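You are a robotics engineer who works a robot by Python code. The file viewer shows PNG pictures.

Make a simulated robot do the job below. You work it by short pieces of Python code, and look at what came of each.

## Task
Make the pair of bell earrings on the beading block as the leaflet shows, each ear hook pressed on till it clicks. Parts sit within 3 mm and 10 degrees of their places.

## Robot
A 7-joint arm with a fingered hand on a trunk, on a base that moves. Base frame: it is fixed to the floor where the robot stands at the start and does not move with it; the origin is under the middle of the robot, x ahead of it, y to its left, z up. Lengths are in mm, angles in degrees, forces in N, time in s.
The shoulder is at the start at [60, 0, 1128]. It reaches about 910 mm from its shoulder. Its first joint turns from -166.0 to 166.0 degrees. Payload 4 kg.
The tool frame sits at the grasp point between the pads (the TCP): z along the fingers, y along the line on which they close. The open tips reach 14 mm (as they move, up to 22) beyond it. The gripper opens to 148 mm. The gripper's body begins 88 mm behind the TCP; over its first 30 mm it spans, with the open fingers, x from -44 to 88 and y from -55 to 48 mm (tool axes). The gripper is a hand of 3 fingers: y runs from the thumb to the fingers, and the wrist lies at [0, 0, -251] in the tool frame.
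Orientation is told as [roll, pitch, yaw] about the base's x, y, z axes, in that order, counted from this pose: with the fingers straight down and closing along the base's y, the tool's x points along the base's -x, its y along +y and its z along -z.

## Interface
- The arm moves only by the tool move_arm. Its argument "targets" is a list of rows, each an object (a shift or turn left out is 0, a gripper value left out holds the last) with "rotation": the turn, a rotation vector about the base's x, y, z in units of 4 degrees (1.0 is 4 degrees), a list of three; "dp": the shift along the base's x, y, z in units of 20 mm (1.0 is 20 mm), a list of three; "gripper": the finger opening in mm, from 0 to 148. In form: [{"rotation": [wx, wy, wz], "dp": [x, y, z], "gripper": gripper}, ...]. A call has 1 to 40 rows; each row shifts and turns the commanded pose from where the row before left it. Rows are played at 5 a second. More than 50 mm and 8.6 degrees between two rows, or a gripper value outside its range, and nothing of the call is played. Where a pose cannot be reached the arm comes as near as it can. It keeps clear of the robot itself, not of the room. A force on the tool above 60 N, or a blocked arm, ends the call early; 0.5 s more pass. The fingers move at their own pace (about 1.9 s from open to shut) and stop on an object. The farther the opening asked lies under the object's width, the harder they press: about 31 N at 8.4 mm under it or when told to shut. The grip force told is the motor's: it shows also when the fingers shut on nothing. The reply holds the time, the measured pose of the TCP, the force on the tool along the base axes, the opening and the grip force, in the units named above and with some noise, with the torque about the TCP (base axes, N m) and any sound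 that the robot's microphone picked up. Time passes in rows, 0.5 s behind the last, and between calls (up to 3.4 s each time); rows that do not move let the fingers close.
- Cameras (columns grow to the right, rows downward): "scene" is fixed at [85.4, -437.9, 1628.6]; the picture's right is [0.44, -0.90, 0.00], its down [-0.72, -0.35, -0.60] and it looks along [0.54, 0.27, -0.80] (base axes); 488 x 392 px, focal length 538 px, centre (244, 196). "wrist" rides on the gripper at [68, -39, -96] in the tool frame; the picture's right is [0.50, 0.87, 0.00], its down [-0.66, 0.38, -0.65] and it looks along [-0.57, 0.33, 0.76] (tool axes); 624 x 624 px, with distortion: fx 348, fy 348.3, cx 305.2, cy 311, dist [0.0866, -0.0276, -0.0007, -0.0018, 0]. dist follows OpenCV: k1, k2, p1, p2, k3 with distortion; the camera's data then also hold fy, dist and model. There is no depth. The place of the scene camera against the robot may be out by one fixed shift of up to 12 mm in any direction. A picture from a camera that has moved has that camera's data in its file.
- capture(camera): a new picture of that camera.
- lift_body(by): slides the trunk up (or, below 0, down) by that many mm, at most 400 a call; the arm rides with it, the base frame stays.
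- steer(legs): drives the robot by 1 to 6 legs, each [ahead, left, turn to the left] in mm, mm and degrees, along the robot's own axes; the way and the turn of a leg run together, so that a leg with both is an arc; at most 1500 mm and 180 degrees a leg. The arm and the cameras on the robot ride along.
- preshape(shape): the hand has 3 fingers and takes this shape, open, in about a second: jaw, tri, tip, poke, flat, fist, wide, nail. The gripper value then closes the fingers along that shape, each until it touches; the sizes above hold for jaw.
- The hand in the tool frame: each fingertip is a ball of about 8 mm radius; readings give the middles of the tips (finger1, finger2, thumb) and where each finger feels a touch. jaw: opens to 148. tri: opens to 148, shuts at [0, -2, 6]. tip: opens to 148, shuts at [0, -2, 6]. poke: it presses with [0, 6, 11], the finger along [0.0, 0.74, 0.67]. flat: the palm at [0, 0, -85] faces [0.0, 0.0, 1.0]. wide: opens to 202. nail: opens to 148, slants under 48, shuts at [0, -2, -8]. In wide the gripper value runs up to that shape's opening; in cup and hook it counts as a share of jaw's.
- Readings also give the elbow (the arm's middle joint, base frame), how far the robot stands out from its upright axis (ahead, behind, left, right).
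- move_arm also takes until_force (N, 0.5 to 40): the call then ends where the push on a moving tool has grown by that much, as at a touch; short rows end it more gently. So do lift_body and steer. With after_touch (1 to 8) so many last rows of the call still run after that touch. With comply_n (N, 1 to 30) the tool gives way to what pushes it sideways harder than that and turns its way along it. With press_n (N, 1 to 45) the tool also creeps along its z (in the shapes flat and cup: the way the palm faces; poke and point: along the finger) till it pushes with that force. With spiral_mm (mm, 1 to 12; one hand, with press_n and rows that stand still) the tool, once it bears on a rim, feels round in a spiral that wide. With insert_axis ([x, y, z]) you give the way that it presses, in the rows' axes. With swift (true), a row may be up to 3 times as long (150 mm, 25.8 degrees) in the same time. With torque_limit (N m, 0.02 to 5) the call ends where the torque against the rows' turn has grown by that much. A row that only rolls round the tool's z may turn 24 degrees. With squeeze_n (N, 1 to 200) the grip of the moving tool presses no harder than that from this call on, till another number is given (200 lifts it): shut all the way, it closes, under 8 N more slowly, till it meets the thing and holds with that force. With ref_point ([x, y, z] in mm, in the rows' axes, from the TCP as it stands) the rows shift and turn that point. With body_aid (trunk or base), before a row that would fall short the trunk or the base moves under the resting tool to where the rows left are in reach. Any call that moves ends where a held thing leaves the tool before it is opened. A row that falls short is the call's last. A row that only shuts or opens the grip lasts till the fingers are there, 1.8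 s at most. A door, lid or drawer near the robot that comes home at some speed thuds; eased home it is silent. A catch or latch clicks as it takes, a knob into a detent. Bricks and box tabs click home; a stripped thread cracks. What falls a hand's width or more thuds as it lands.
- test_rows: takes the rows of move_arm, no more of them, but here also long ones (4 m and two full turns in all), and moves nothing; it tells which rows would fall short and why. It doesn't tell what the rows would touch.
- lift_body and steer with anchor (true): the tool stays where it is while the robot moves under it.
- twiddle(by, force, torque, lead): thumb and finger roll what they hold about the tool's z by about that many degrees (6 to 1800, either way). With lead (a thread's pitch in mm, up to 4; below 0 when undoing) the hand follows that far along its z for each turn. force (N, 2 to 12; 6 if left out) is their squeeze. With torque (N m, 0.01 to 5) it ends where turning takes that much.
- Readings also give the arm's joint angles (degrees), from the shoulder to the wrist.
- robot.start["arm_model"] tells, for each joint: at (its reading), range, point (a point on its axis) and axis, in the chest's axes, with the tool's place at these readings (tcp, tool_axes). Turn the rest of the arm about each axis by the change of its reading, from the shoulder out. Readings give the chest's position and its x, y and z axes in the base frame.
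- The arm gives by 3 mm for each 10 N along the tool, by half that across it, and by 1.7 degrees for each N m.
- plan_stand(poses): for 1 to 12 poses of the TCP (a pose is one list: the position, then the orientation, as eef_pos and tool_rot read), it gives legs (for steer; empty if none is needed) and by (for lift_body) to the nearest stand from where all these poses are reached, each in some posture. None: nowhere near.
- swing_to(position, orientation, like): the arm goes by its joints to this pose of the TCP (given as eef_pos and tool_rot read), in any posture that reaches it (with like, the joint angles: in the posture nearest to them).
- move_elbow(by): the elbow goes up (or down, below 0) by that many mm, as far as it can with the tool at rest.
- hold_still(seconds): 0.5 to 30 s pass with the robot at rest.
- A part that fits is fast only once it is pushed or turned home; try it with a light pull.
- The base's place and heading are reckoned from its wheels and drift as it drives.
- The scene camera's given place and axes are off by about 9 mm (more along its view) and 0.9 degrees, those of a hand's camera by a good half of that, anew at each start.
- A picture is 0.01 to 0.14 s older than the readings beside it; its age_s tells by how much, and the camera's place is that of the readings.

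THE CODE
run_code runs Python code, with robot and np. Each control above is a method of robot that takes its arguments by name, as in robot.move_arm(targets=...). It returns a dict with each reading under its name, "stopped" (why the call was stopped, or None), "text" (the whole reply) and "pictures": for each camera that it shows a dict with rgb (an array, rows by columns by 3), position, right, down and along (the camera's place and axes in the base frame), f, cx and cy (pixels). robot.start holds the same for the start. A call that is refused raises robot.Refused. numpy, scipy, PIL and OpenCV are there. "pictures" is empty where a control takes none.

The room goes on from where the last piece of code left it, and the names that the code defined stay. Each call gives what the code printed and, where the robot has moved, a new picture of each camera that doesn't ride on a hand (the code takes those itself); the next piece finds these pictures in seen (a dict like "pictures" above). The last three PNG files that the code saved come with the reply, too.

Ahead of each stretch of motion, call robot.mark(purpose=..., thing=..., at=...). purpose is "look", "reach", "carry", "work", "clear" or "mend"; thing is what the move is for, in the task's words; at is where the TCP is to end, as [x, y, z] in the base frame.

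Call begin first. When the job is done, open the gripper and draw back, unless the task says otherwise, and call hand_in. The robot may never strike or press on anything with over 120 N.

Request:
begin()

```text
The code runs in /workdir/runs/start0.
t: 0.0
eef_pos: [200.3, -261.5, 1138.7]
tool_rot: [0.0, 0.0, 0.0]
contact_force: [-0.4, 0.4, -0.1]
wrist_torque: [0.03, -0.01, -0.01]
gripper_width: 147.7
finger_force: 0.0
shape: jaw
fingertips: [[71.4, 40.6, 6.3], [-71.9, 40.5, 5.7], [0.0, -82.6, 5.7]]
joint angles: [15.9, -12.8, -39.4, 119.5, -8.6, 70.6, -141.7]
elbow: [8.2, -7.8, 1460.0]
trunk travel left (down, up): [-563.0, 27.0]
robot x, y, heading: [-0.0, 0.2, 0.0]
stands out: [283.0, 332.0, 324.0, 353.0]
chest position: [-0.8, -0.7, 1128.0]
chest axes: [[1.0, 0.0, 0.0], [0.0, 1.0, 0.0], [0.0, 0.0, 1.0]]
at 0 s; pictures: scene
```

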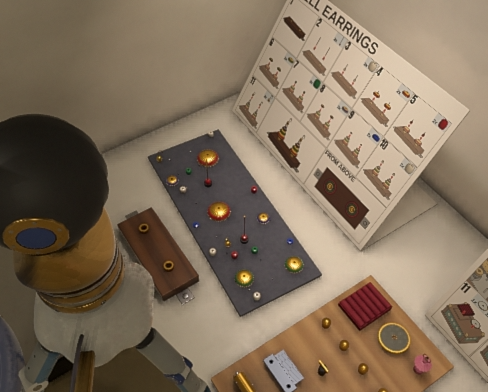

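```python
from PIL import Image
import cv2, json
print({k:(v if k!='pictures' else None) for k,v in robot.start.items()})
def up(rgb, name, box=None, s=3):
    im=Image.fromarray(np.asarray(rgb).astype(np.uint8))
    if box: im=im.crop(box)
    im=im.resize((int(im.width*s),int(im.height*s)),Image.LANCZOS); im.save(name)
r=robot.capture(camera='scene'); S0=r['pictures']['scene']
print({k:v for k,v in S0.items() if k!='rgb'})
r=robot.capture(camera='wrist'); W0=r['pictures']['wrist']
print({k:v for k,v in W0.items() if k!='rgb'})
up(S0['rgb'],'a.png',s=3)
up(W0['rgb'],'b.png',s=2)
up(S0['rgb'],'c.png',(225,0,475,255),s=5)
```

```text
{'stopped': None, 'text': 't: 0.0\neef_pos: [200.3, -261.5, 1138.7]\ntool_rot: [0.0, 0.0, 0.0]\ncontact_force: [-0.4, 0.4, -0.1]\nwrist_torque: [0.03, -0.01, -0.01]\ngripper_width: 147.7\nfinger_force: 0.0\nshape: jaw\nfingertips: [[71.4, 40.6, 6.3], [-71.9, 40.5, 5.7], [0.0, -82.6, 5.7]]\njoint angles: [15.9, -12.8, -39.4, 119.5, -8.6, 70.6, -141.7]\nelbow: [8.2, -7.8, 1460.0]\ntrunk travel left (down, up): [-563.0, 27.0]\nrobot x, y, heading: [-0.0, 0.2, 0.0]\nstands out: [283.0, 332.0, 324.0, 353.0]\nchest position: [-0.8, -0.7, 1128.0]\nchest axes: [[1.0, 0.0, 0.0], [0.0, 1.0, 0.0], [0.0, 0.0, 1.0]]', 't': 0.0, 'eef_pos': [200.3, -261.5, 1138.7], 'tool_rot': [0.0, 0.0, 0.0], 'contact_force': [-0.4, 0.4, -0.1], 'wrist_torque': [0.03, -0.01, -0.01], 'gripper_width': 147.7, 'finger_force': 0.0, 'shape': 'jaw', 'fingertips': [[71.4, 40.6, 6.3], [-71.9, 40.5, 5.7], [0.0, -82.6, 5.7]], 'joint angles': [15.9, -12.8, -39.4, 119.5, -8.6, 70.6, -141.7], 'elbow': [8.2, -7.8, 1460.0], 'trunk travel left (down, up)': [-563.0, 27.0], 'robot x, y, heading': [-0.0, 0.2, 0.0], 'stands out': [283.0, 332.0, 324.0, 353.0], 'chest position': [-0.8, -0.7, 1128.0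], 'chest axes': [[1.0, 0.0, 0.0], [0.0, 1.0, 0.0], [0.0, 0.0, 1.0]], 'pictures': None, 'arm_model': {'at': [15.9, -12.81, -39.4, 119.54, -8.58, 70.63, -141.73], 'range': [[-164.0, 164.0], [-84.0, 118.0], [-147.0, 147.0], [2.0, 147.0], [-164.0, 164.0], [-115.0, 115.0], [-172.0, 172.0]], 'point': [[60.0, 0.0, -161.7], [60.0, 0.0, 0.2], [38.5, 6.1, 98.7], [8.4, -9.4, 334.7], [72.0, -98.8, 334.4], [200.5, -261.7, 261.4], [200.5, -261.7, 191.4]], 'axis': [[0.0, 0.0, -1.0], [0.274, 0.9617, 0.0], [-0.2131, 0.0607, 0.9751], [0.807, 0.5736, 0.1407], [0.5843, -0.7406, -0.3318], [0.7851, 0.6194, 0.0], [-0.0001, 0.0001, -1.0]], 'slides': [False, False, False, False, False, False, False], 'tcp': [200.5, -261.7, 10.7], 'tool_axes': [[-1.0, 0.0001, 0.0001], [0.0001, 1.0, 0.0001], [-0.0001, 0.0001, -1.0]]}}
{'position': array([  85.4, -437.9, 1628.6]), 'right': array([ 0.4423, -0.8969,  0.    ]), 'down': array([-0.7169, -0.3535, -0.6009]), 'along': array([ 0.5389,  0.2658, -0.7993]), 'f': 538.5, 'cx': 244.0, 'cy': 196.0, 'age_s': 0.096}
{'position': array([ 132.1, -299.5, 1235.5]), 'right': array([-5.016e-01,  8.651e-01,  2.000e-04]), 'down': array([0.6541, 0.3791, 0.6545]), 'along': array([ 0.5661,  0.3285, -0.756 ]), 'f': 348.0, 'cx': 305.2, 'cy': 311.0, 'fy': 348.3, 'dist': array([ 0.0866, -0.0276, -0.0007, -0.0018,  0.    ]), 'model': 'radial', 'age_s': 0.113}
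at 0 s; pictures: a.png, b.png, c.png
```

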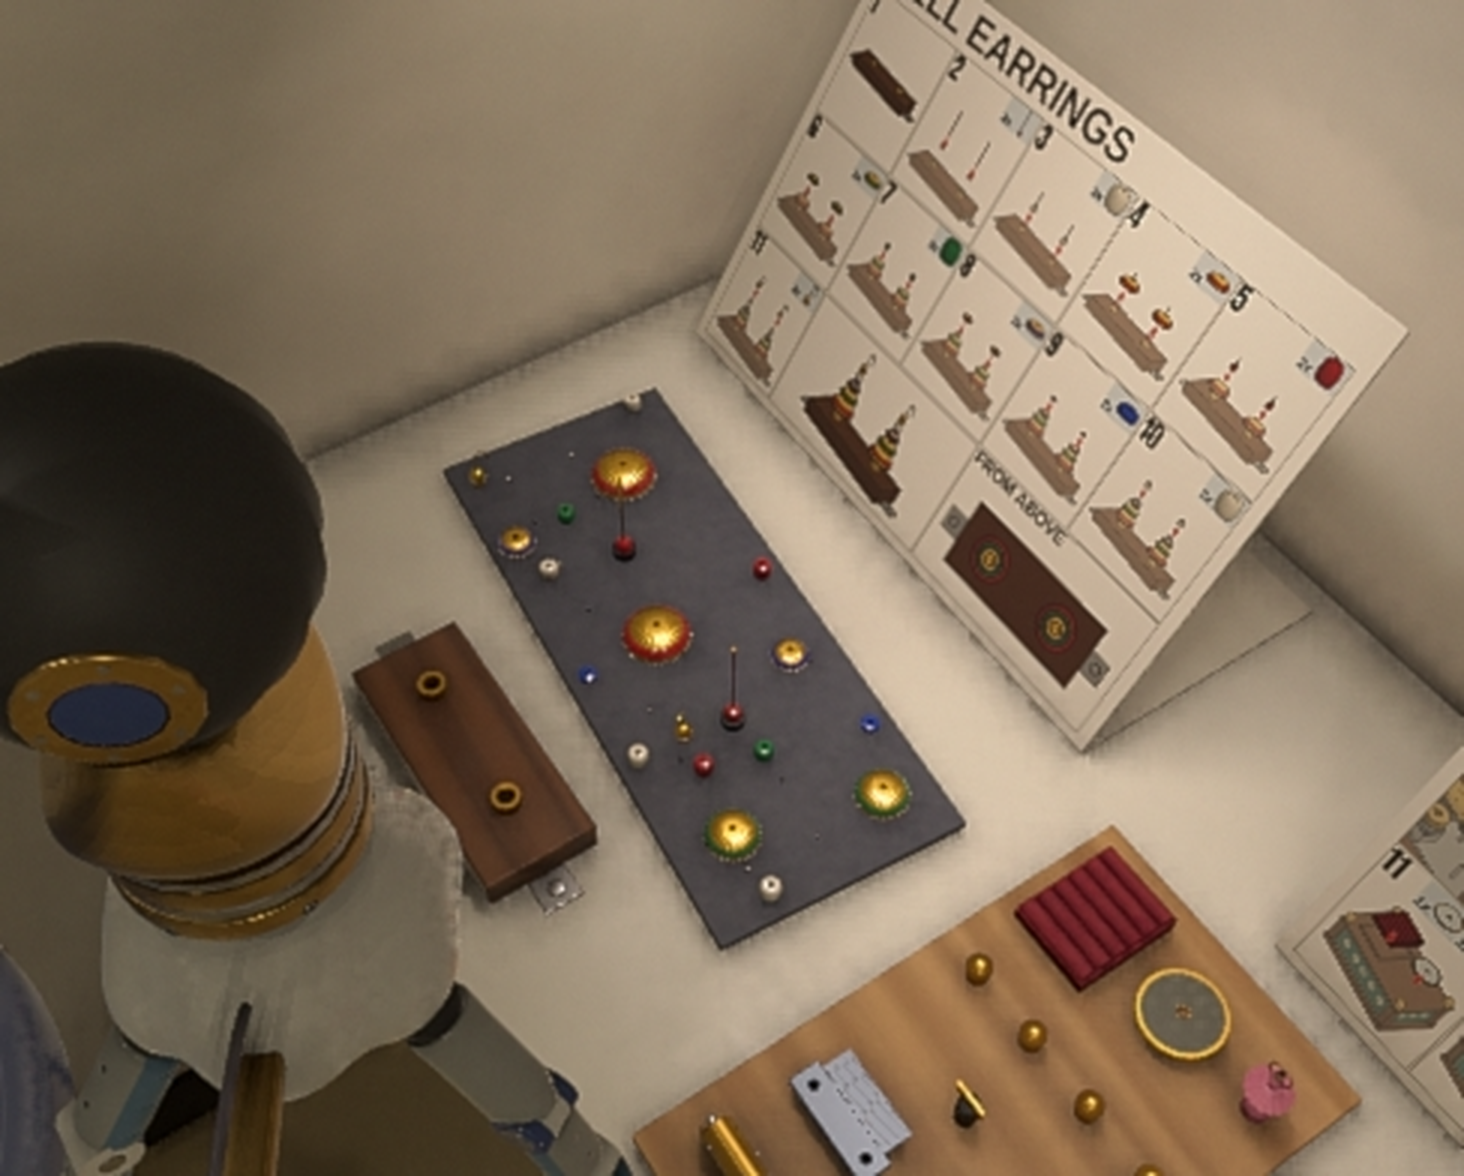

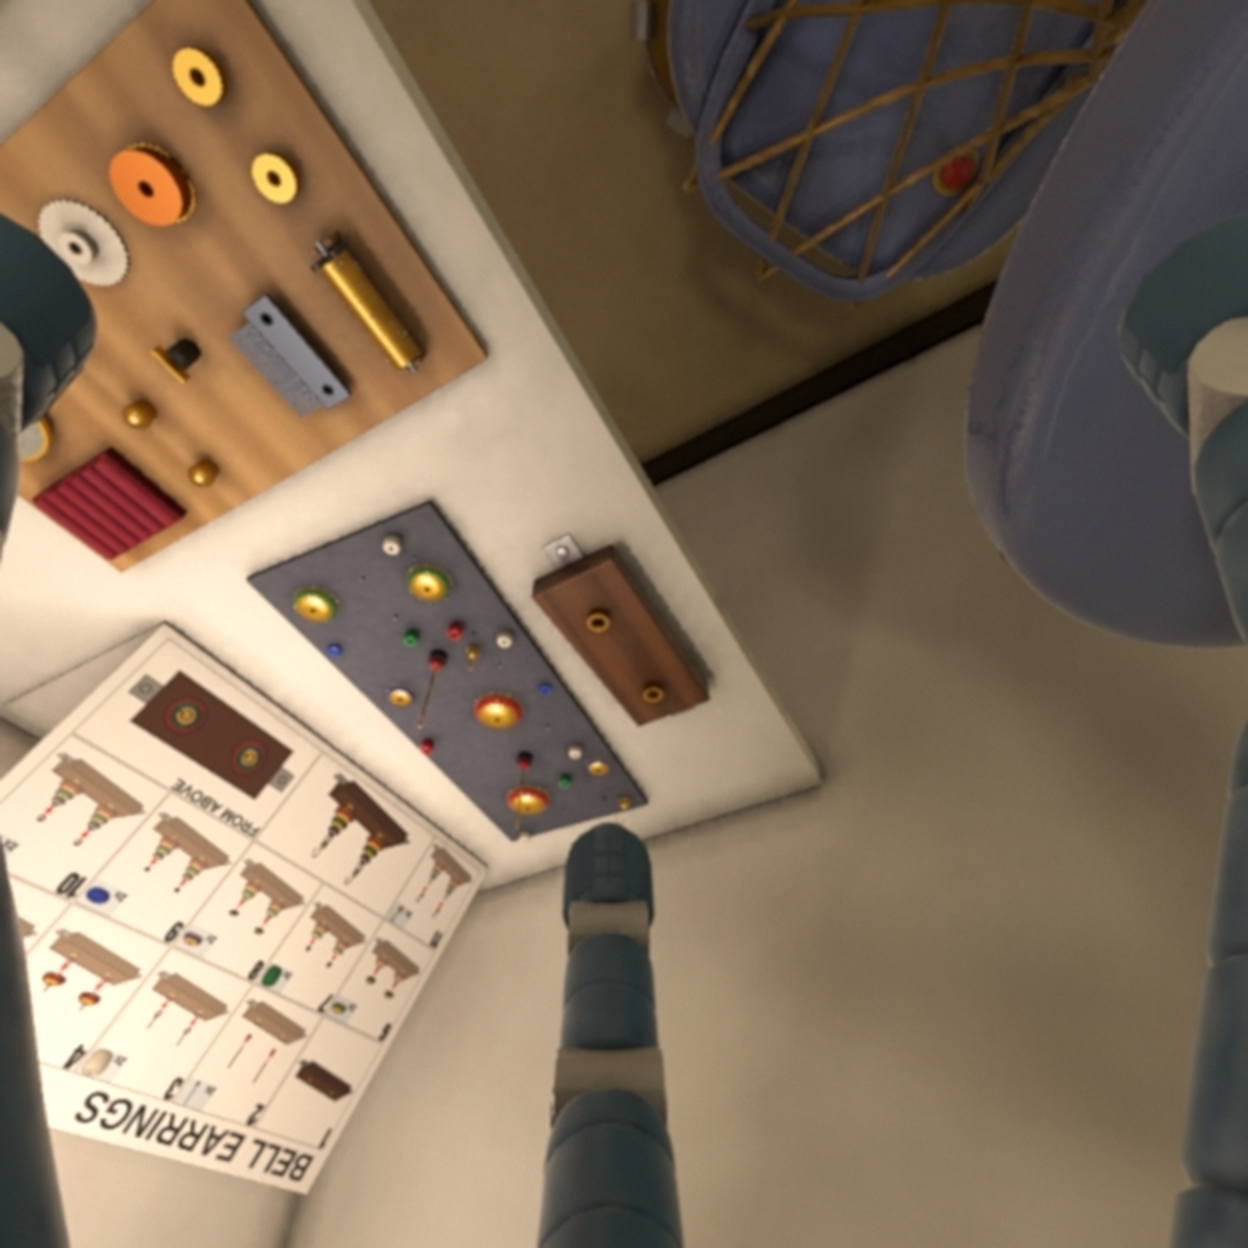

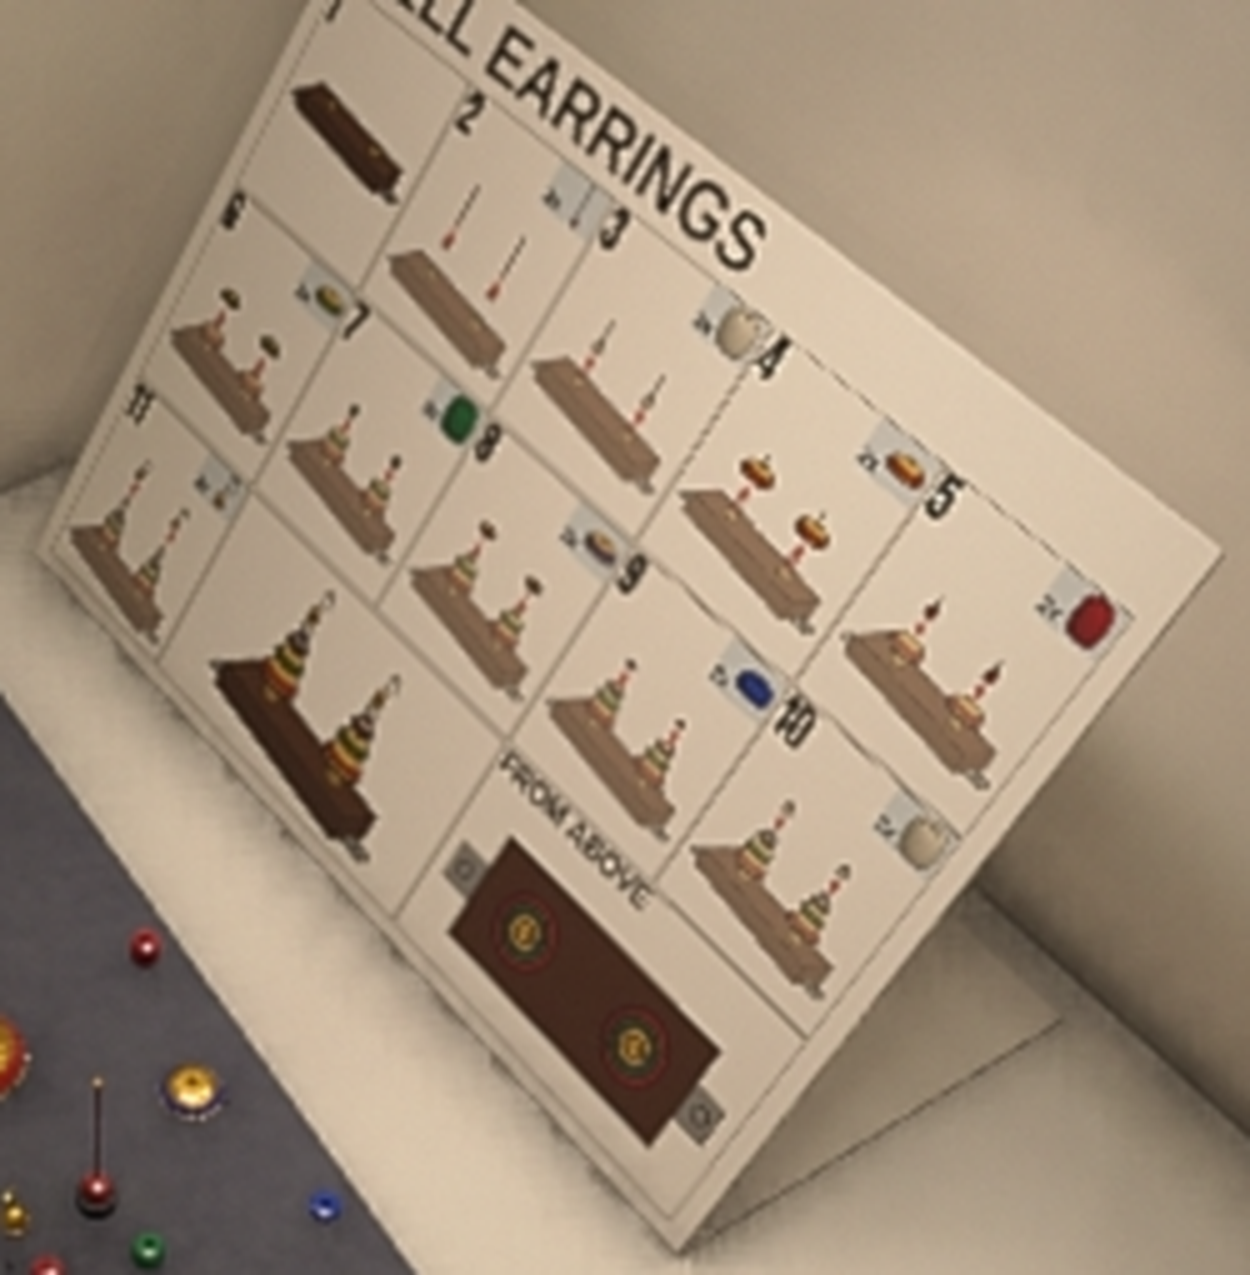

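```python
from scipy.spatial.transform import Rotation as Rot
from scipy.optimize import least_squares
np.set_printoptions(precision=2,suppress=True,linewidth=160)
def cap(cam,n=6):
    ps=[robot.capture(camera=cam)['pictures'][cam] for _ in range(n)]
    P=dict(ps[-1]); P['rgb']=np.mean([p['rgb'].astype(float) for p in ps],0)
    for k in ('position','right','down','along'): P[k]=np.mean([p[k] for p in ps],0)
    return P
def K_(P): return np.array([[P['f'],0,P['cx']],[0,P.get('fy',P['f']),P['cy']],[0,0,1.]])
def ray(P,u,v):
    if 'dist' in P:
        x,y=cv2.undistortPointsIter(np.array([[[u,v]]],float),K_(P),np.array(P['dist']),None,None,(3,50,1e-9))[0,0]
    else: x,y=(u-P['cx'])/P['f'],(v-P['cy'])/P['f']
    d=P['right']*x+P['down']*y+P['along']; return d/np.linalg.norm(d)
def proj(P,X):
    X=np.atleast_2d(np.array(X,float))-P['position']
    c=np.stack([X@P['right'],X@P['down'],X@P['along']],1)
    uv=cv2.projectPoints(c,np.zeros(3),np.zeros(3),K_(P),np.array(P.get('dist',np.zeros(5)),float))[0][:,0]
    return uv
def onz(P,u,v,z):
    d=ray(P,u,v); return P['position']+d*(z-P['position'][2])/d[2]
def tri(obs):
    A=np.zeros((3,3));b=np.zeros(3)
    for P,(u,v) in obs:
        d=ray(P,u,v);M=np.eye(3)-np.outer(d,d);A+=M;b+=M@P['position']
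    X=np.linalg.solve(A,b)
    return X,[float(np.round(np.linalg.norm(proj(P,X)[0]-np.array(uv)),2)) for P,uv in obs]
def up(rgb, name, box=None, s=3, g=1.0):
    a=np.clip(255*(np.asarray(rgb,float)/255)**g,0,255)
    im=Image.fromarray(a.astype(np.uint8))
    if box: im=im.crop(box)
    im=im.resize((int(im.width*s),int(im.height*s)),Image.BICUBIC); im.save(name); return im
S0=cap('scene',16); W0=cap('wrist',16)
up(S0['rgb'],'a.png',(110,120,330,325),6,0.8)
up(W0['rgb'],'b.png',(115,240,365,430),6,0.8)
up(W0['rgb'][::-1,::-1],'c.png',(624-250,624-605,624,624-300),5)
print(robot.capture(camera='wrist')['text'])
```

```text
taken
at 0 s; pictures: a.png, b.png, c.png
```

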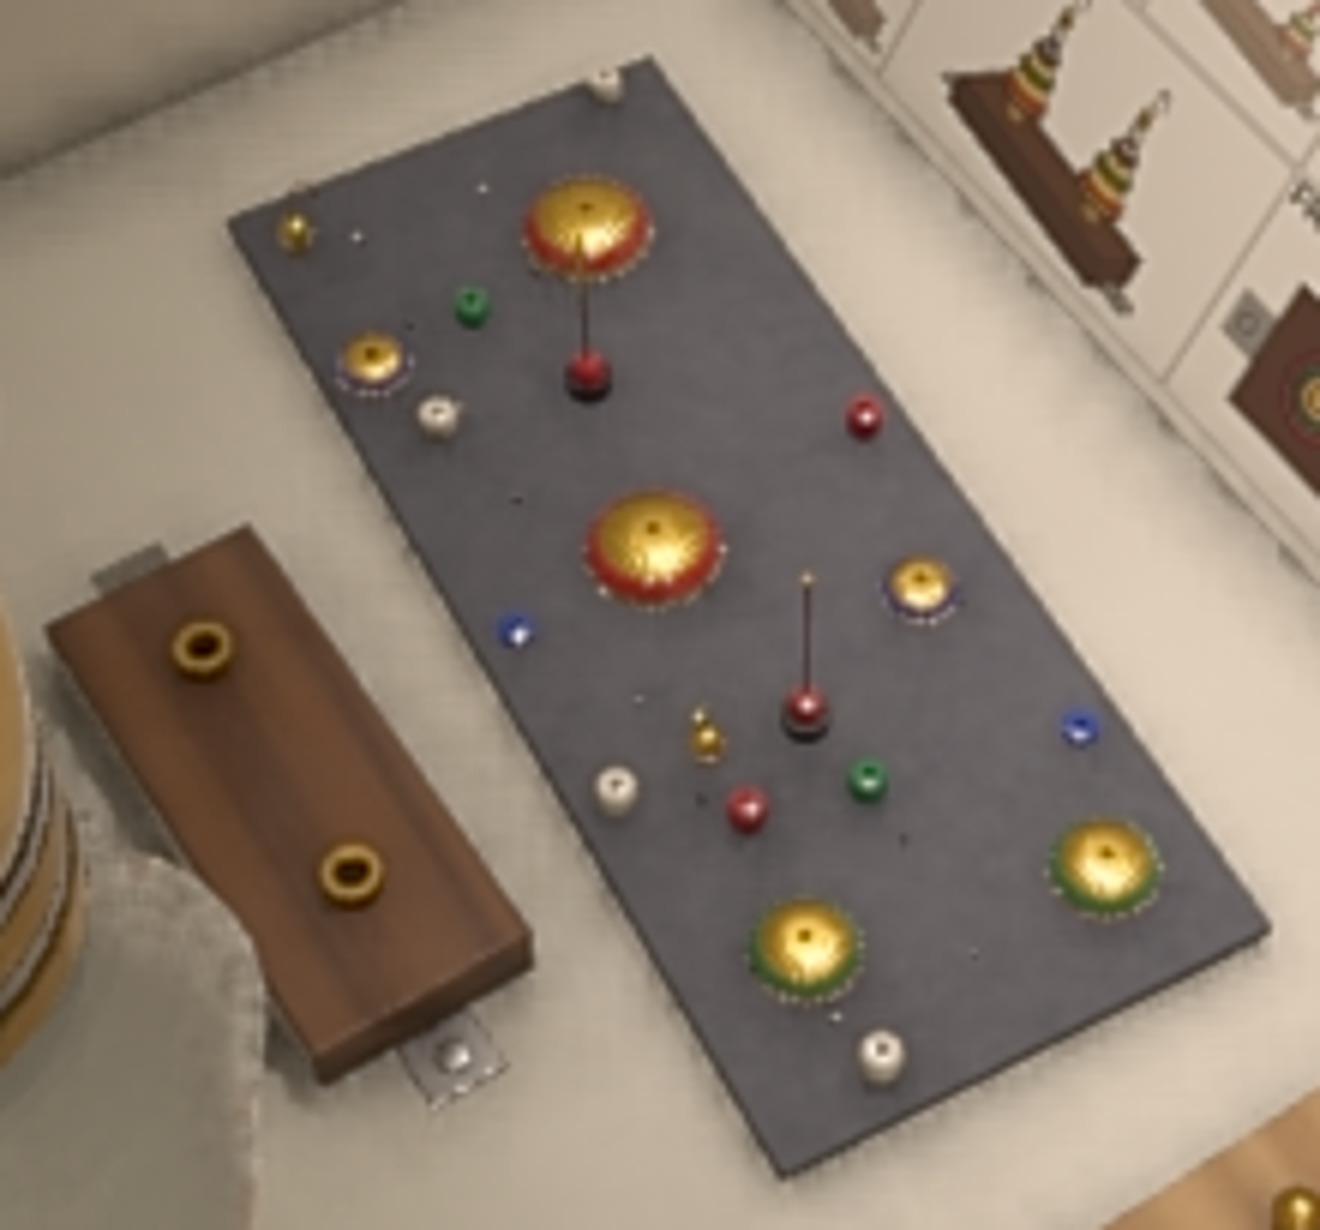

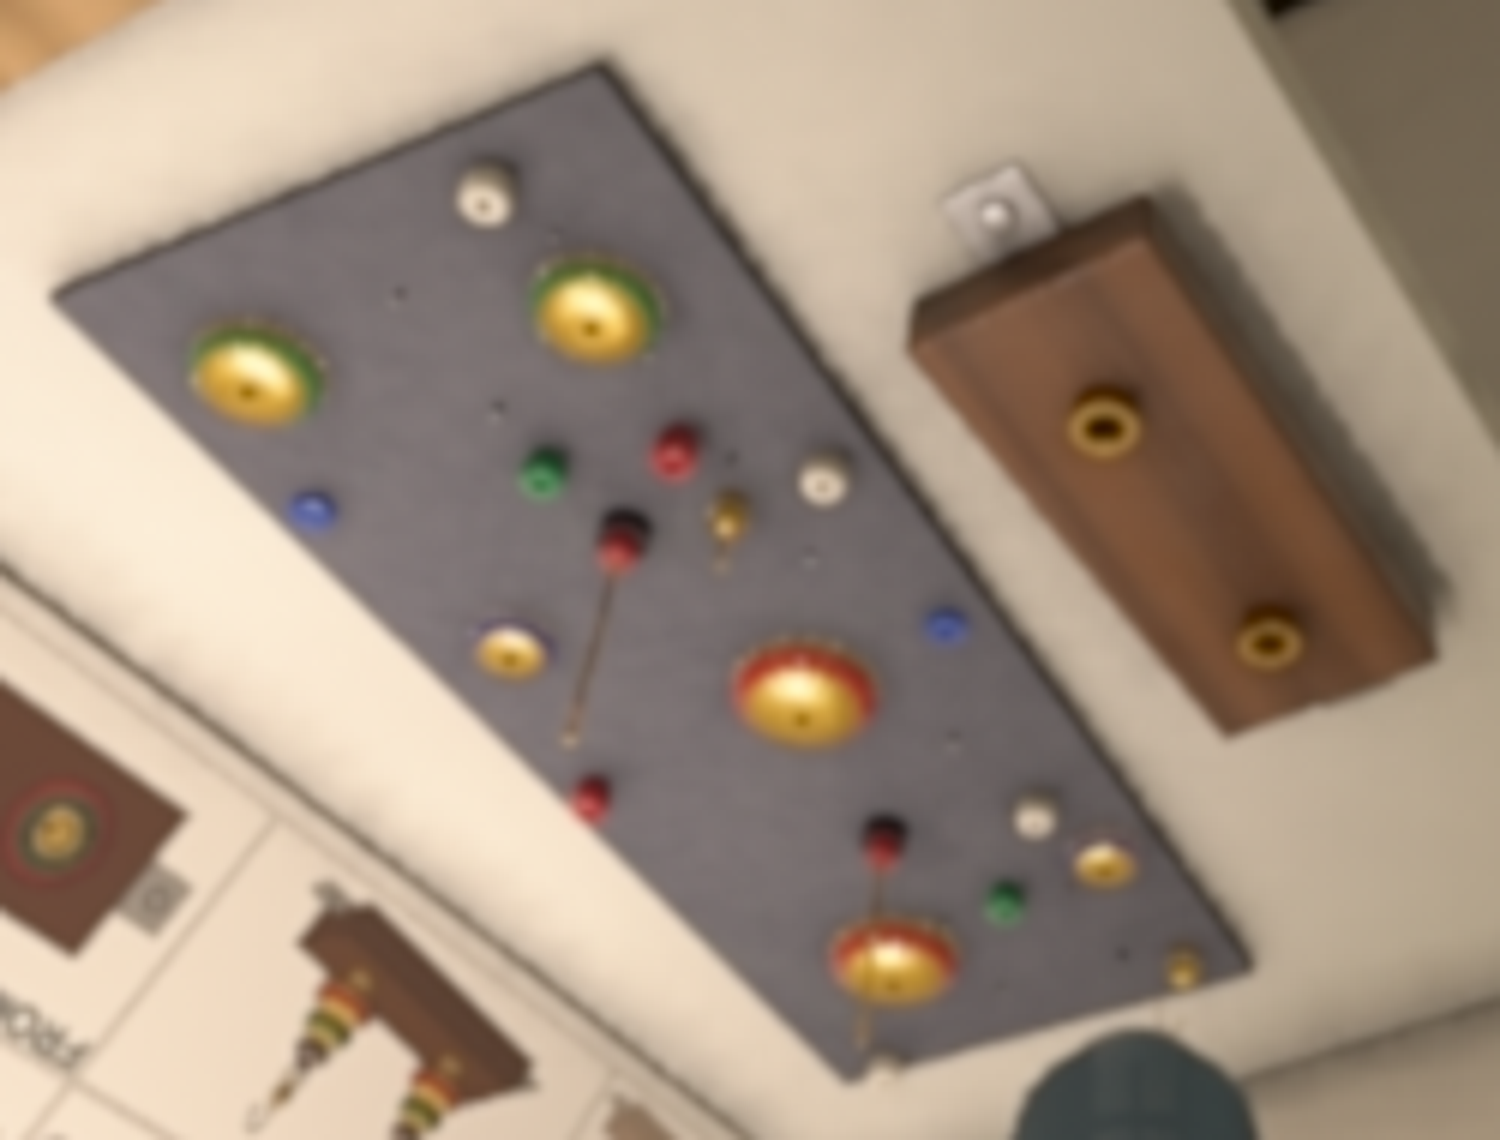

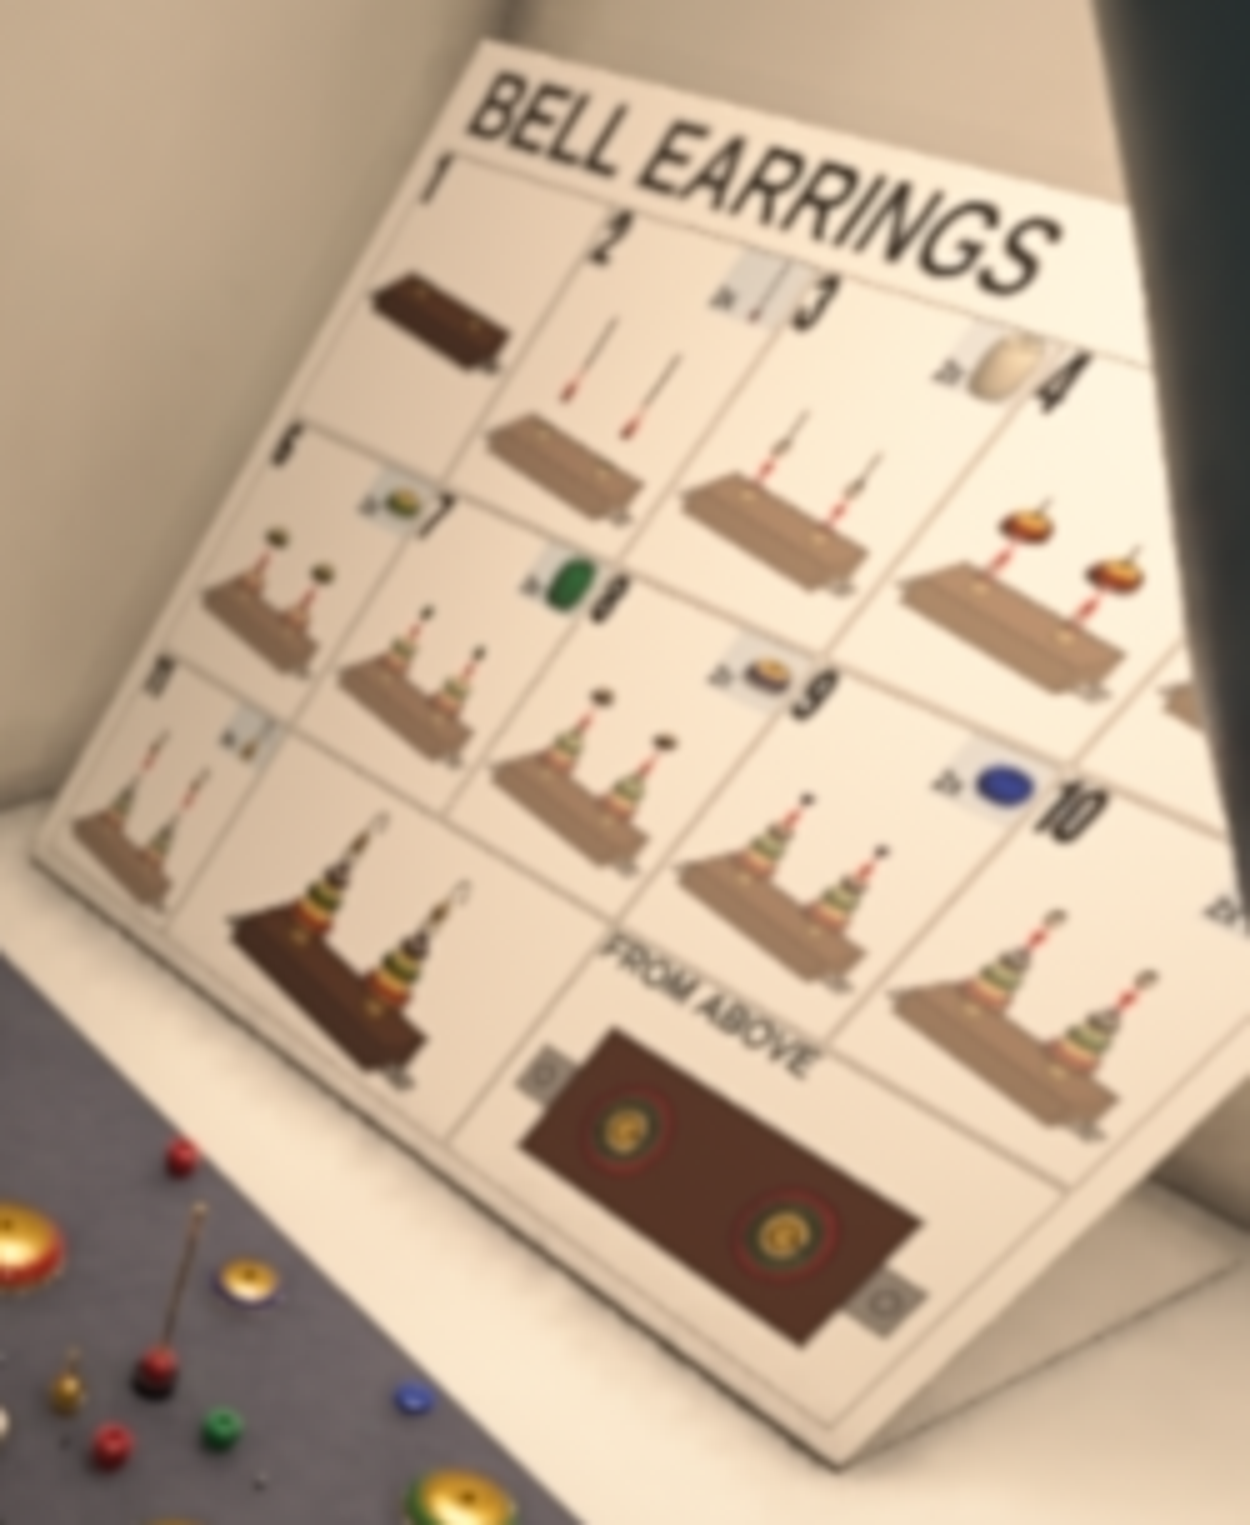

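```python
def sp(x,y): return (110+x/6-0.5,120+y/6-0.5)
def wp(x,y): return (115+x/6-0.5,240+y/6-0.5)
pts={
'matNR':((783,1172),(604,66)),'matFR':((1270,927),(54,297)),'matFL':((651,57),(848,1081)),'matNL':((229,220),(1252,968)),
'sockR':((351,872),(1104,428)),'sockL':((203,648),(1269,643)),
'blkFR':((529,930),(911,347)),'blkFL':((248,526),(1229,737)),'blkNL':((47,627),(1438,657)),'blkNR':((317,1052),(1148,232)),
'screw':((454,1054),(997,214)),
'pearl1':((882,1049),(483,205)),'pearl2':((616,785),(823,486)),'pearl3':((437,411),(1035,822)),'pearl4':((604,78),(884,1072)),
'gbell1':((805,935),(591,327)),'gbell2':((1106,852),(248,391)),
'rbell1':((653,528),(801,718)),'rbell2':((586,207),(892,985)),
'bbell1':((920,578),(510,659)),'bbell2':((371,354),(1104,871)),
'red1':((747,808),(675,454)),'red2':((864,415),(591,800)),
'green1':((868,779),(543,474)),'green2':((471,304),(1005,902)),
'blue1':((1080,727),(313,511)),'blue2':((516,631),(946,626)),
'pin1top':((807,578),(570,740)),'pin1ball':((806,706),(620,550)),
'pin2top':((580,238),(862,1043)),'pin2ball':((588,371),(883,848)),
'hook1':((707,741),(728,520)),'hook2':((296,232),(1183,970)),
}
T0={}
for k,(a,b) in pts.items():
    X,e=tri([(S0,sp(*a)),(W0,wp(*b))]);T0[k]=X;print(k,X,e)
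# rectify leaflet
```

```text
matNR [ 403.74 -276.47  835.23] [3.04, 3.77]
matFR [ 528.06 -364.55  835.91] [2.72, 3.32]
matFL [759.42 -51.36 822.71] [2.73, 2.68]
matNL [639.25  43.81 814.48] [2.92, 2.88]
sockR [ 427.22 -134.63  849.13] [3.16, 3.58]
sockL [476.55 -54.39 841.98] [3.03, 3.26]
blkFR [ 436.25 -184.18  839.83] [3.18, 3.66]
blkFL [525.19 -37.24 831.76] [2.77, 2.9]
blkNL [471.99   1.15 823.9 ] [2.79, 2.95]
blkNR [ 383.1  -147.89  830.25] [3.28, 3.79]
screw [ 399.44 -180.47  827.09] [3.35, 3.89]
pearl1 [ 440.77 -287.54  850.11] [2.97, 3.65]
pearl2 [ 486.64 -184.32  842.05] [3.05, 3.42]
pearl3 [586.85 -68.21 833.73] [3.05, 3.16]
pearl4 [737.66 -46.11 829.87] [3.2, 3.15]
gbell1 [ 464.01 -254.12  846.98] [3.13, 3.7]
gbell2 [ 523.25 -317.28  847.58] [3.11, 3.71]
rbell1 [ 570.85 -152.21  841.85] [3.07, 3.29]
rbell2 [676.76 -72.22 839.46] [2.98, 3.01]
bbell1 [ 588.86 -231.2   841.68] [3.01, 3.32]
bbell2 [598.81 -37.22 832.02] [3.03, 3.09]
red1 [ 495.64 -220.95  842.22] [3.13, 3.57]
red2 [ 639.4  -189.3   838.08] [3.09, 3.27]
green1 [ 519.28 -247.07  841.7 ] [3.08, 3.52]
green2 [631.97 -54.57 829.38] [3.21, 3.25]
blue1 [ 562.9  -293.15  839.51] [2.86, 3.29]
blue2 [ 526.17 -129.64  831.97] [3.04, 3.27]
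pin1top [ 534.94 -220.25  905.36] [2.9, 3.36]
pin1ball [ 532.96 -220.99  843.28] [2.97, 3.33]
pin2top [ 617.63 -104.84  903.31] [2.38, 2.54]
pin2ball [ 620.14 -103.31  835.01] [3.03, 3.14]
hook1 [ 511.75 -200.12  840.23] [3.03, 3.39]
hook2 [634.23  12.74 829.19] [2.86, 2.86]
at 0 s; pictures: none, as the robot has not moved
```

```python
def adj(P,p):
    Q=dict(P); R=Rot.from_rotvec(np.radians(p[3:6])).as_matrix()
    Q['position']=P['position']+p[:3]
    for k in('right','down','along'):Q[k]=R@P[k]
    return Q
names=list(pts)
same=[('matNR','matFR'),('matNR','matFL'),('matNR','matNL'),('sockR','sockL'),('blkFR','blkFL'),('blkFR','blkNL'),('blkFR','blkNR'),('pearl1','pearl2'),('pearl1','pearl3'),('pearl1','pearl4'),('gbell1','gbell2'),('rbell1','rbell2'),('bbell1','bbell2'),('red1','red2'),('green1','green2'),('blue1','blue2'),('pin1ball','pin2ball'),('hook1','hook2')]
def res(x):
    S=adj(S0,x[:6]);W=adj(W0,x[6:12]);X=x[12:].reshape(-1,3)
    r=[((proj(S,X)-np.array([sp(*pts[k][0]) for k in names]))/0.3).ravel(),((proj(W,X)-np.array([wp(*pts[k][1]) for k in names]))/0.3).ravel()]
    r.append(x[:3]/7);r.append(x[3:6]/0.55);r.append(x[6:9]/3);r.append(x[9:12]/0.3)
    r.append([(X[names.index(a),2]-X[names.index(b),2])/0.2 for a,b in same])
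    return np.concatenate(r)
x0=np.concatenate([np.zeros(12),np.array([T0[k] for k in names]).ravel()])
o=least_squares(res,x0,loss='soft_l1');print(o.x[:12],o.cost)
S1=adj(S0,o.x[:6]);W1=adj(W0,o.x[6:12]);T1=dict(zip(names,o.x[12:].reshape(-1,3)))
for k in names:print(k,T1[k])
zt=T1['screw'][2]-4
print('table',zt)
for n,uv in {'tabNL':(410,389),'tabedge':(326,241),'tabedge2':(170,0),'wall':(243,445)}.items(): print(n,onz(W1,*uv,zt))
for n,uv in {'wall1':(105,153),'wall2':(238,95),'leafBL':(232,110),'leafBR':(361,250),'back':(420,180),'back2':(487,240)}.items(): print(n,onz(S1,*uv,zt))
```

```text
[-3.04  1.55  0.16 -0.74 -0.09 -0.19  0.52 -0.28 -0.03  0.02  0.03  0.07] 14.929971228831805
matNR [ 409.75 -279.67  822.06]
matFR [ 537.69 -369.83  822.07]
matFL [757.32 -57.48 822.07]
matNL [629.64  31.55 822.06]
sockR [ 424.81 -140.77  850.84]
sockL [468.83 -65.25 850.83]
blkFR [ 437.15 -188.32  836.15]
blkFL [519.81 -46.06 836.17]
blkNL [462.29 -13.04 836.16]
blkNR [ 378.95 -155.44  836.13]
screw [ 401.9  -183.73  820.06]
pearl1 [ 448.18 -290.89  836.46]
pearl2 [ 489.06 -187.94  836.48]
pearl3 [582.39 -75.69 836.47]
pearl4 [728.62 -55.48 836.44]
gbell1 [ 469.59 -257.34  836.69]
gbell2 [ 530.5  -321.57  836.69]
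rbell1 [ 570.58 -157.09  840.08]
rbell2 [673.68 -78.64 840.08]
bbell1 [ 592.58 -235.08  835.72]
bbell2 [593.27 -45.64 835.73]
red1 [ 499.94 -224.25  834.25]
red2 [ 641.32 -193.59  834.25]
green1 [ 524.74 -250.49  832.68]
green2 [626.65 -62.52 832.67]
blue1 [ 569.09 -297.19  830.55]
blue2 [ 525.52 -134.75  830.56]
pin1top [ 536.35 -224.12  901.95]
pin1ball [ 537.15 -224.46  836.05]
pin2top [ 613.12 -111.25  905.31]
pin2ball [ 617.12 -109.63  836.04]
hook1 [ 514.02 -203.99  835.2 ]
hook2 [626.03   2.09 835.2 ]
table 816.0603056336548
tabNL [517.46 161.42 816.06]
tabedge [ 323.86 -155.58  816.06]
tabedge2 [ 195.74 -398.47  816.06]
wall [877.2  -34.4  816.06]
wall1 [602.6  115.37 816.06]
wall2 [872.2  -46.53 816.06]
leafBL [824.85 -55.77 816.06]
leafBR [ 616.36 -415.1   816.06]
back [ 817.71 -466.87  816.06]
back2 [ 736.85 -610.46  816.06]
at 0 s; pictures: none, as the robot has not moved
```

```python
poses=[[728,-55,836,0,0,-30],[728,-55,900,0,0,-30],[674,-79,836,0,0,-30],[626,2,836,0,0,-30],[425,-141,860,0,0,-30],[425,-141,960,0,0,-30],[469,-65,960,0,0,-30],[448,-291,836,0,0,-30],[530,-321,836,0,0,-30],[641,-193,836,0,0,-30]]
r=robot.plan_stand(poses=poses);print(r['text'])
for p in ([728,-55,836],[674,-79,836],[641,-193,836]):
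    d=np.array(p)-np.array([200.3,-261.5,1138.7])
    print(robot.test_rows(targets=[{'dp':list(d/20),'rotation':[0,0,-30/4]}])['text'])
up(W0['rgb'],'a.png',(250,0,624,400),3,0.6)
```

```text
legs: [[150.0, 0.0, 0.0]]
by: 0.0
would fall short: row 1 (row 1: the arm is stretched; short by 9.0 mm and 0.0 degrees; no clear posture reaches the last pose from here; it does with the base 100.0 mm ahead and 0.0 to the left; it does with the tool turned by [4.0, -14.0, 0.0] degrees about the base axes; with body_aid the robot looks for a place from which the rows are in reach)
fingertips at the last pose, as now bent (base frame): [[687.0, 16.0, 830.0], [810.0, -55.0, 830.0], [687.0, -126.0, 830.0]]
every row is in reach
fingertips at the last pose, as now bent (base frame): [[633.0, -8.0, 830.0], [756.0, -79.0, 830.0], [633.0, -150.0, 830.0]]
every row is in reach
fingertips at the last pose, as now bent (base frame): [[600.0, -122.0, 830.0], [723.0, -193.0, 830.0], [600.0, -264.0, 830.0]]
at 0 s; pictures: scene, a.png
```

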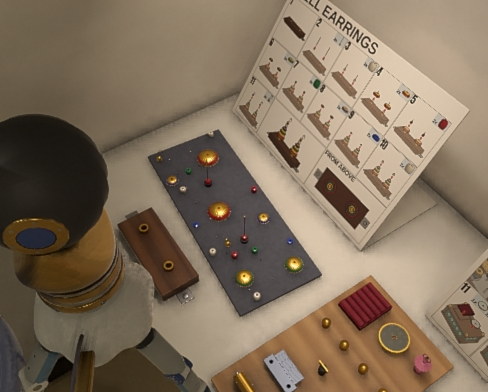

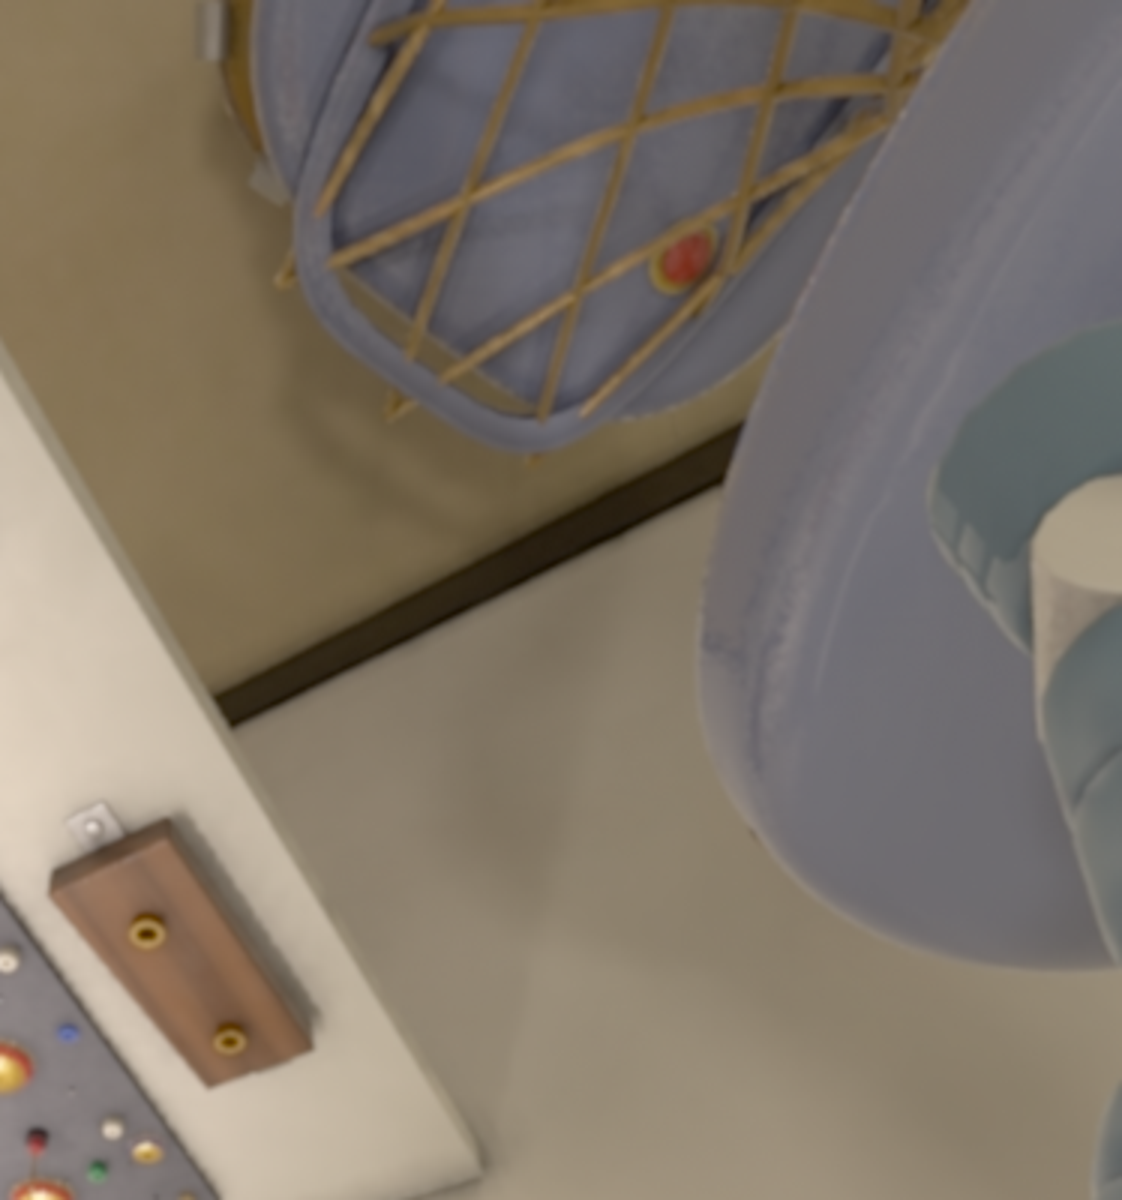

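```python
robot.mark(purpose='reach',thing='first head pin',at=[537,-224,960])
r=robot.steer(legs=[[65,-38,0]]);print(r['text'])
r=robot.preshape(shape='tip');print(r['text'])
LAST=r
```

```text
t: 1.5
eef_pos: [263.8, -301.5, 1138.6]
tool_rot: [0.0, 0.0, -0.1]
contact_force: [-0.2, 0.5, 0.9]
wrist_torque: [-0.01, 0.01, 0.0]
gripper_width: 147.7
finger_force: 0.1
shape: jaw
fingertips: [[71.4, 40.6, 6.3], [-71.9, 40.5, 5.7], [0.0, -82.6, 5.7]]
joint angles: [15.9, -12.8, -39.4, 119.5, -8.6, 70.6, -141.7]
elbow: [74.1, -48.3, 1464.8]
trunk travel left (down, up): [-563.0, 27.0]
robot x, y, heading: [66.5, -36.4, -0.1]
stands out: [283.0, 334.0, 325.0, 352.0]
chest position: [64.5, -38.4, 1127.8]
chest axes: [[1.0, -0.0013, 0.0002], [0.0013, 1.0, -0.0001], [-0.0002, 0.0001, 1.0]]
t: 2.4
eef_pos: [263.7, -301.5, 1138.5]
tool_rot: [0.0, 0.0, -0.1]
contact_force: [-0.2, 0.3, -0.4]
wrist_torque: [0.02, -0.01, 0.01]
gripper_width: 147.7
finger_force: 0.2
shape: tip
fingertips: [[71.4, 40.6, 6.3], [-71.9, 40.5, 5.7], [0.0, -82.6, 5.7]]
joint angles: [15.9, -12.8, -39.4, 119.5, -8.6, 70.6, -141.7]
elbow: [73.1, -50.1, 1461.2]
trunk travel left (down, up): [-563.0, 27.0]
robot x, y, heading: [66.2, -36.3, -0.1]
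stands out: [283.0, 334.0, 325.0, 353.0]
chest position: [64.4, -38.4, 1127.8]
chest axes: [[1.0, -0.0014, 0.0], [0.0014, 1.0, 0.0], [0.0, 0.0, 1.0]]
at 2 s; pictures: scene
```

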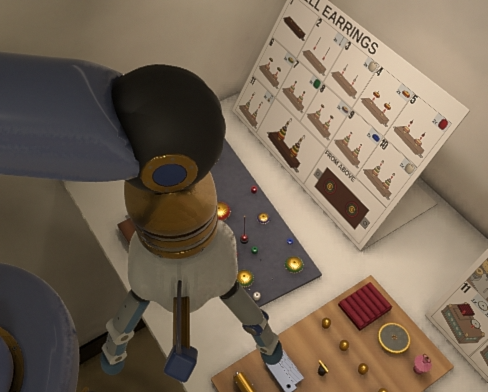

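```python
R0=np.diag([-1.,1,-1])
def Rof(rot): return Rot.from_euler('xyz',rot,degrees=True).as_matrix()@R0
ST={'cmd':np.array(LAST['eef_pos'],float),'R':Rot.from_euler('xyz',LAST['tool_rot'],degrees=True),'g':148,'last':LAST}
VIEWS={}
def brief(r):
    return f"t {r['t']} pos {r['eef_pos']} rot {r['tool_rot']} F {r['contact_force']} w {r['gripper_width']} ff {r['finger_force']} stop {r['stopped']}"
def rows_for(way,yaw=None,g=None,v=30,rot=None,ease=True,vr=7.5,gat=(0,1)):
    # way: list of points; smooth rows from the commanded pose
    P=[ST['cmd']]+[np.array(w,float) for w in way]
    seg=[np.linalg.norm(P[i+1]-P[i]) for i in range(len(P)-1)];L=sum(seg);cs=np.concatenate([[0],np.cumsum(seg)])
    Rt=ST['R'] if (yaw is None and rot is None) else Rot.from_euler('xyz',rot if rot is not None else [0,0,yaw],degrees=True)
    w=(Rt*ST['R'].inv()).as_rotvec();ang=np.degrees(np.linalg.norm(w))
    k=1.3 if ease else 1
    n=int(max(1,np.ceil(k*L/v),np.ceil(k*ang/vr)))
    t=np.linspace(0,1,n+1); s=0.45*t+0.55*(3*t**2-2*t**3) if ease else t
    Q=np.array([[np.interp(si*L,cs,[p[j] for p in P]) if L>0 else P[0][j] for j in range(3)] for si in s])
    rows=[]
    for i in range(n):
        row={'dp':[float(a) for a in (Q[i+1]-Q[i])/20],'rotation':[float(a) for a in np.degrees(w)*(s[i+1]-s[i])/4]}
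        if g is not None and (i+1)/n>=gat[0]: row['gripper']=float(g)
        rows.append(row)
    return rows,P[-1],Rt
def go(way,yaw=None,g=None,v=30,rot=None,ease=True,still=0,gat=(0,1),full=False,**kw):
    if np.ndim(way)==1: way=[way]
    rows,p,Rt=rows_for(way,yaw,g,v,rot,ease,gat=gat)
    rows+=[{'dp':[0,0,0]}]*still
    r=robot.move_arm(targets=rows,**kw)
    ST['last']=r
    if g is not None: ST['g']=g
    if r['stopped']:
        ST['cmd']=np.array(r['eef_pos'],float);ST['R']=Rot.from_euler('xyz',r['tool_rot'],degrees=True)
    else: ST['cmd']=p;ST['R']=Rt
    print(r['text'] if full or r['stopped'] else brief(r))
    return r
def view(name,n=8):
    P=cap('wrist',n);P['eef']=np.array(ST['last']['eef_pos']);P['rot']=np.array(ST['last']['tool_rot']);P['tips']=np.array(ST['last']['fingertips']);VIEWS[name]=P;return P
robot.mark(purpose='reach',thing='first head pin',at=[537,-224,940])
r=go([455,-190,1010],yaw=-60,g=30,v=40,full=True)
P=view('v1');up(P['rgb'],'a.png',s=2)
print({k:v for k,v in P.items() if k!='rgb'})
print([ (p['position'],p['along']) for p in [robot.capture(camera='wrist')['pictures']['wrist'] for _ in range(4)]])
```

```text
t: 5.1
eef_pos: [456.7, -189.9, 1009.2]
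tool_rot: [0.0, 0.0, -60.2]
contact_force: [0.0, 0.7, -0.5]
wrist_torque: [0.01, 0.02, -0.01]
gripper_width: 27.7
finger_force: 0.0
shape: tip
fingertips: [[7.6, 4.7, -0.4], [-7.4, 3.8, -0.7], [0.1, -14.3, 0.2]]
joint angles: [4.4, 11.7, -21.8, 121.4, 5.8, 47.7, -59.6]
elbow: [225.8, -59.5, 1449.3]
joints allow a turn about the tool's z of: [290.0, -120.0]
trunk travel left (down, up): [-563.0, 27.0]
robot x, y, heading: [66.2, -36.3, -0.1]
stands out: [448.0, 334.0, 325.0, 317.0]
chest position: [64.3, -38.4, 1127.8]
chest axes: [[1.0, -0.0014, 0.0001], [0.0014, 1.0, 0.0], [-0.0001, 0.0, 1.0]]
{'position': array([ 388.7, -149.2, 1105.7]), 'right': array([0.5 , 0.86, 0.  ]), 'down': array([ 0.65, -0.38,  0.66]), 'along': array([ 0.57, -0.33, -0.76]), 'f': 348.0, 'cx': 305.2, 'cy': 311.0, 'fy': 348.3, 'dist': array([ 0.09, -0.03, -0.  , -0.  ,  0.  ]), 'model': 'radial', 'age_s': 0.097, 'eef': array([ 456.7, -189.9, 1009.2]), 'rot': array([  0. ,   0. , -60.2]), 'tips': array([[  7.6,   4.7,  -0.4],
       [ -7.4,   3.8,  -0.7],
       [  0.1, -14.3,   0.2]])}
[(array([ 388.7, -149.2, 1105.7]), array([ 0.57, -0.33, -0.76])), (array([ 388.7, -149.2, 1105.7]), array([ 0.57, -0.33, -0.76])), (array([ 388.7, -149.2, 1105.7]), array([ 0.57, -0.33, -0.76])), (array([ 388.7, -149.2, 1105.7]), array([ 0.57, -0.33, -0.76]))]
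at 5 s; pictures: scene, a.png
```

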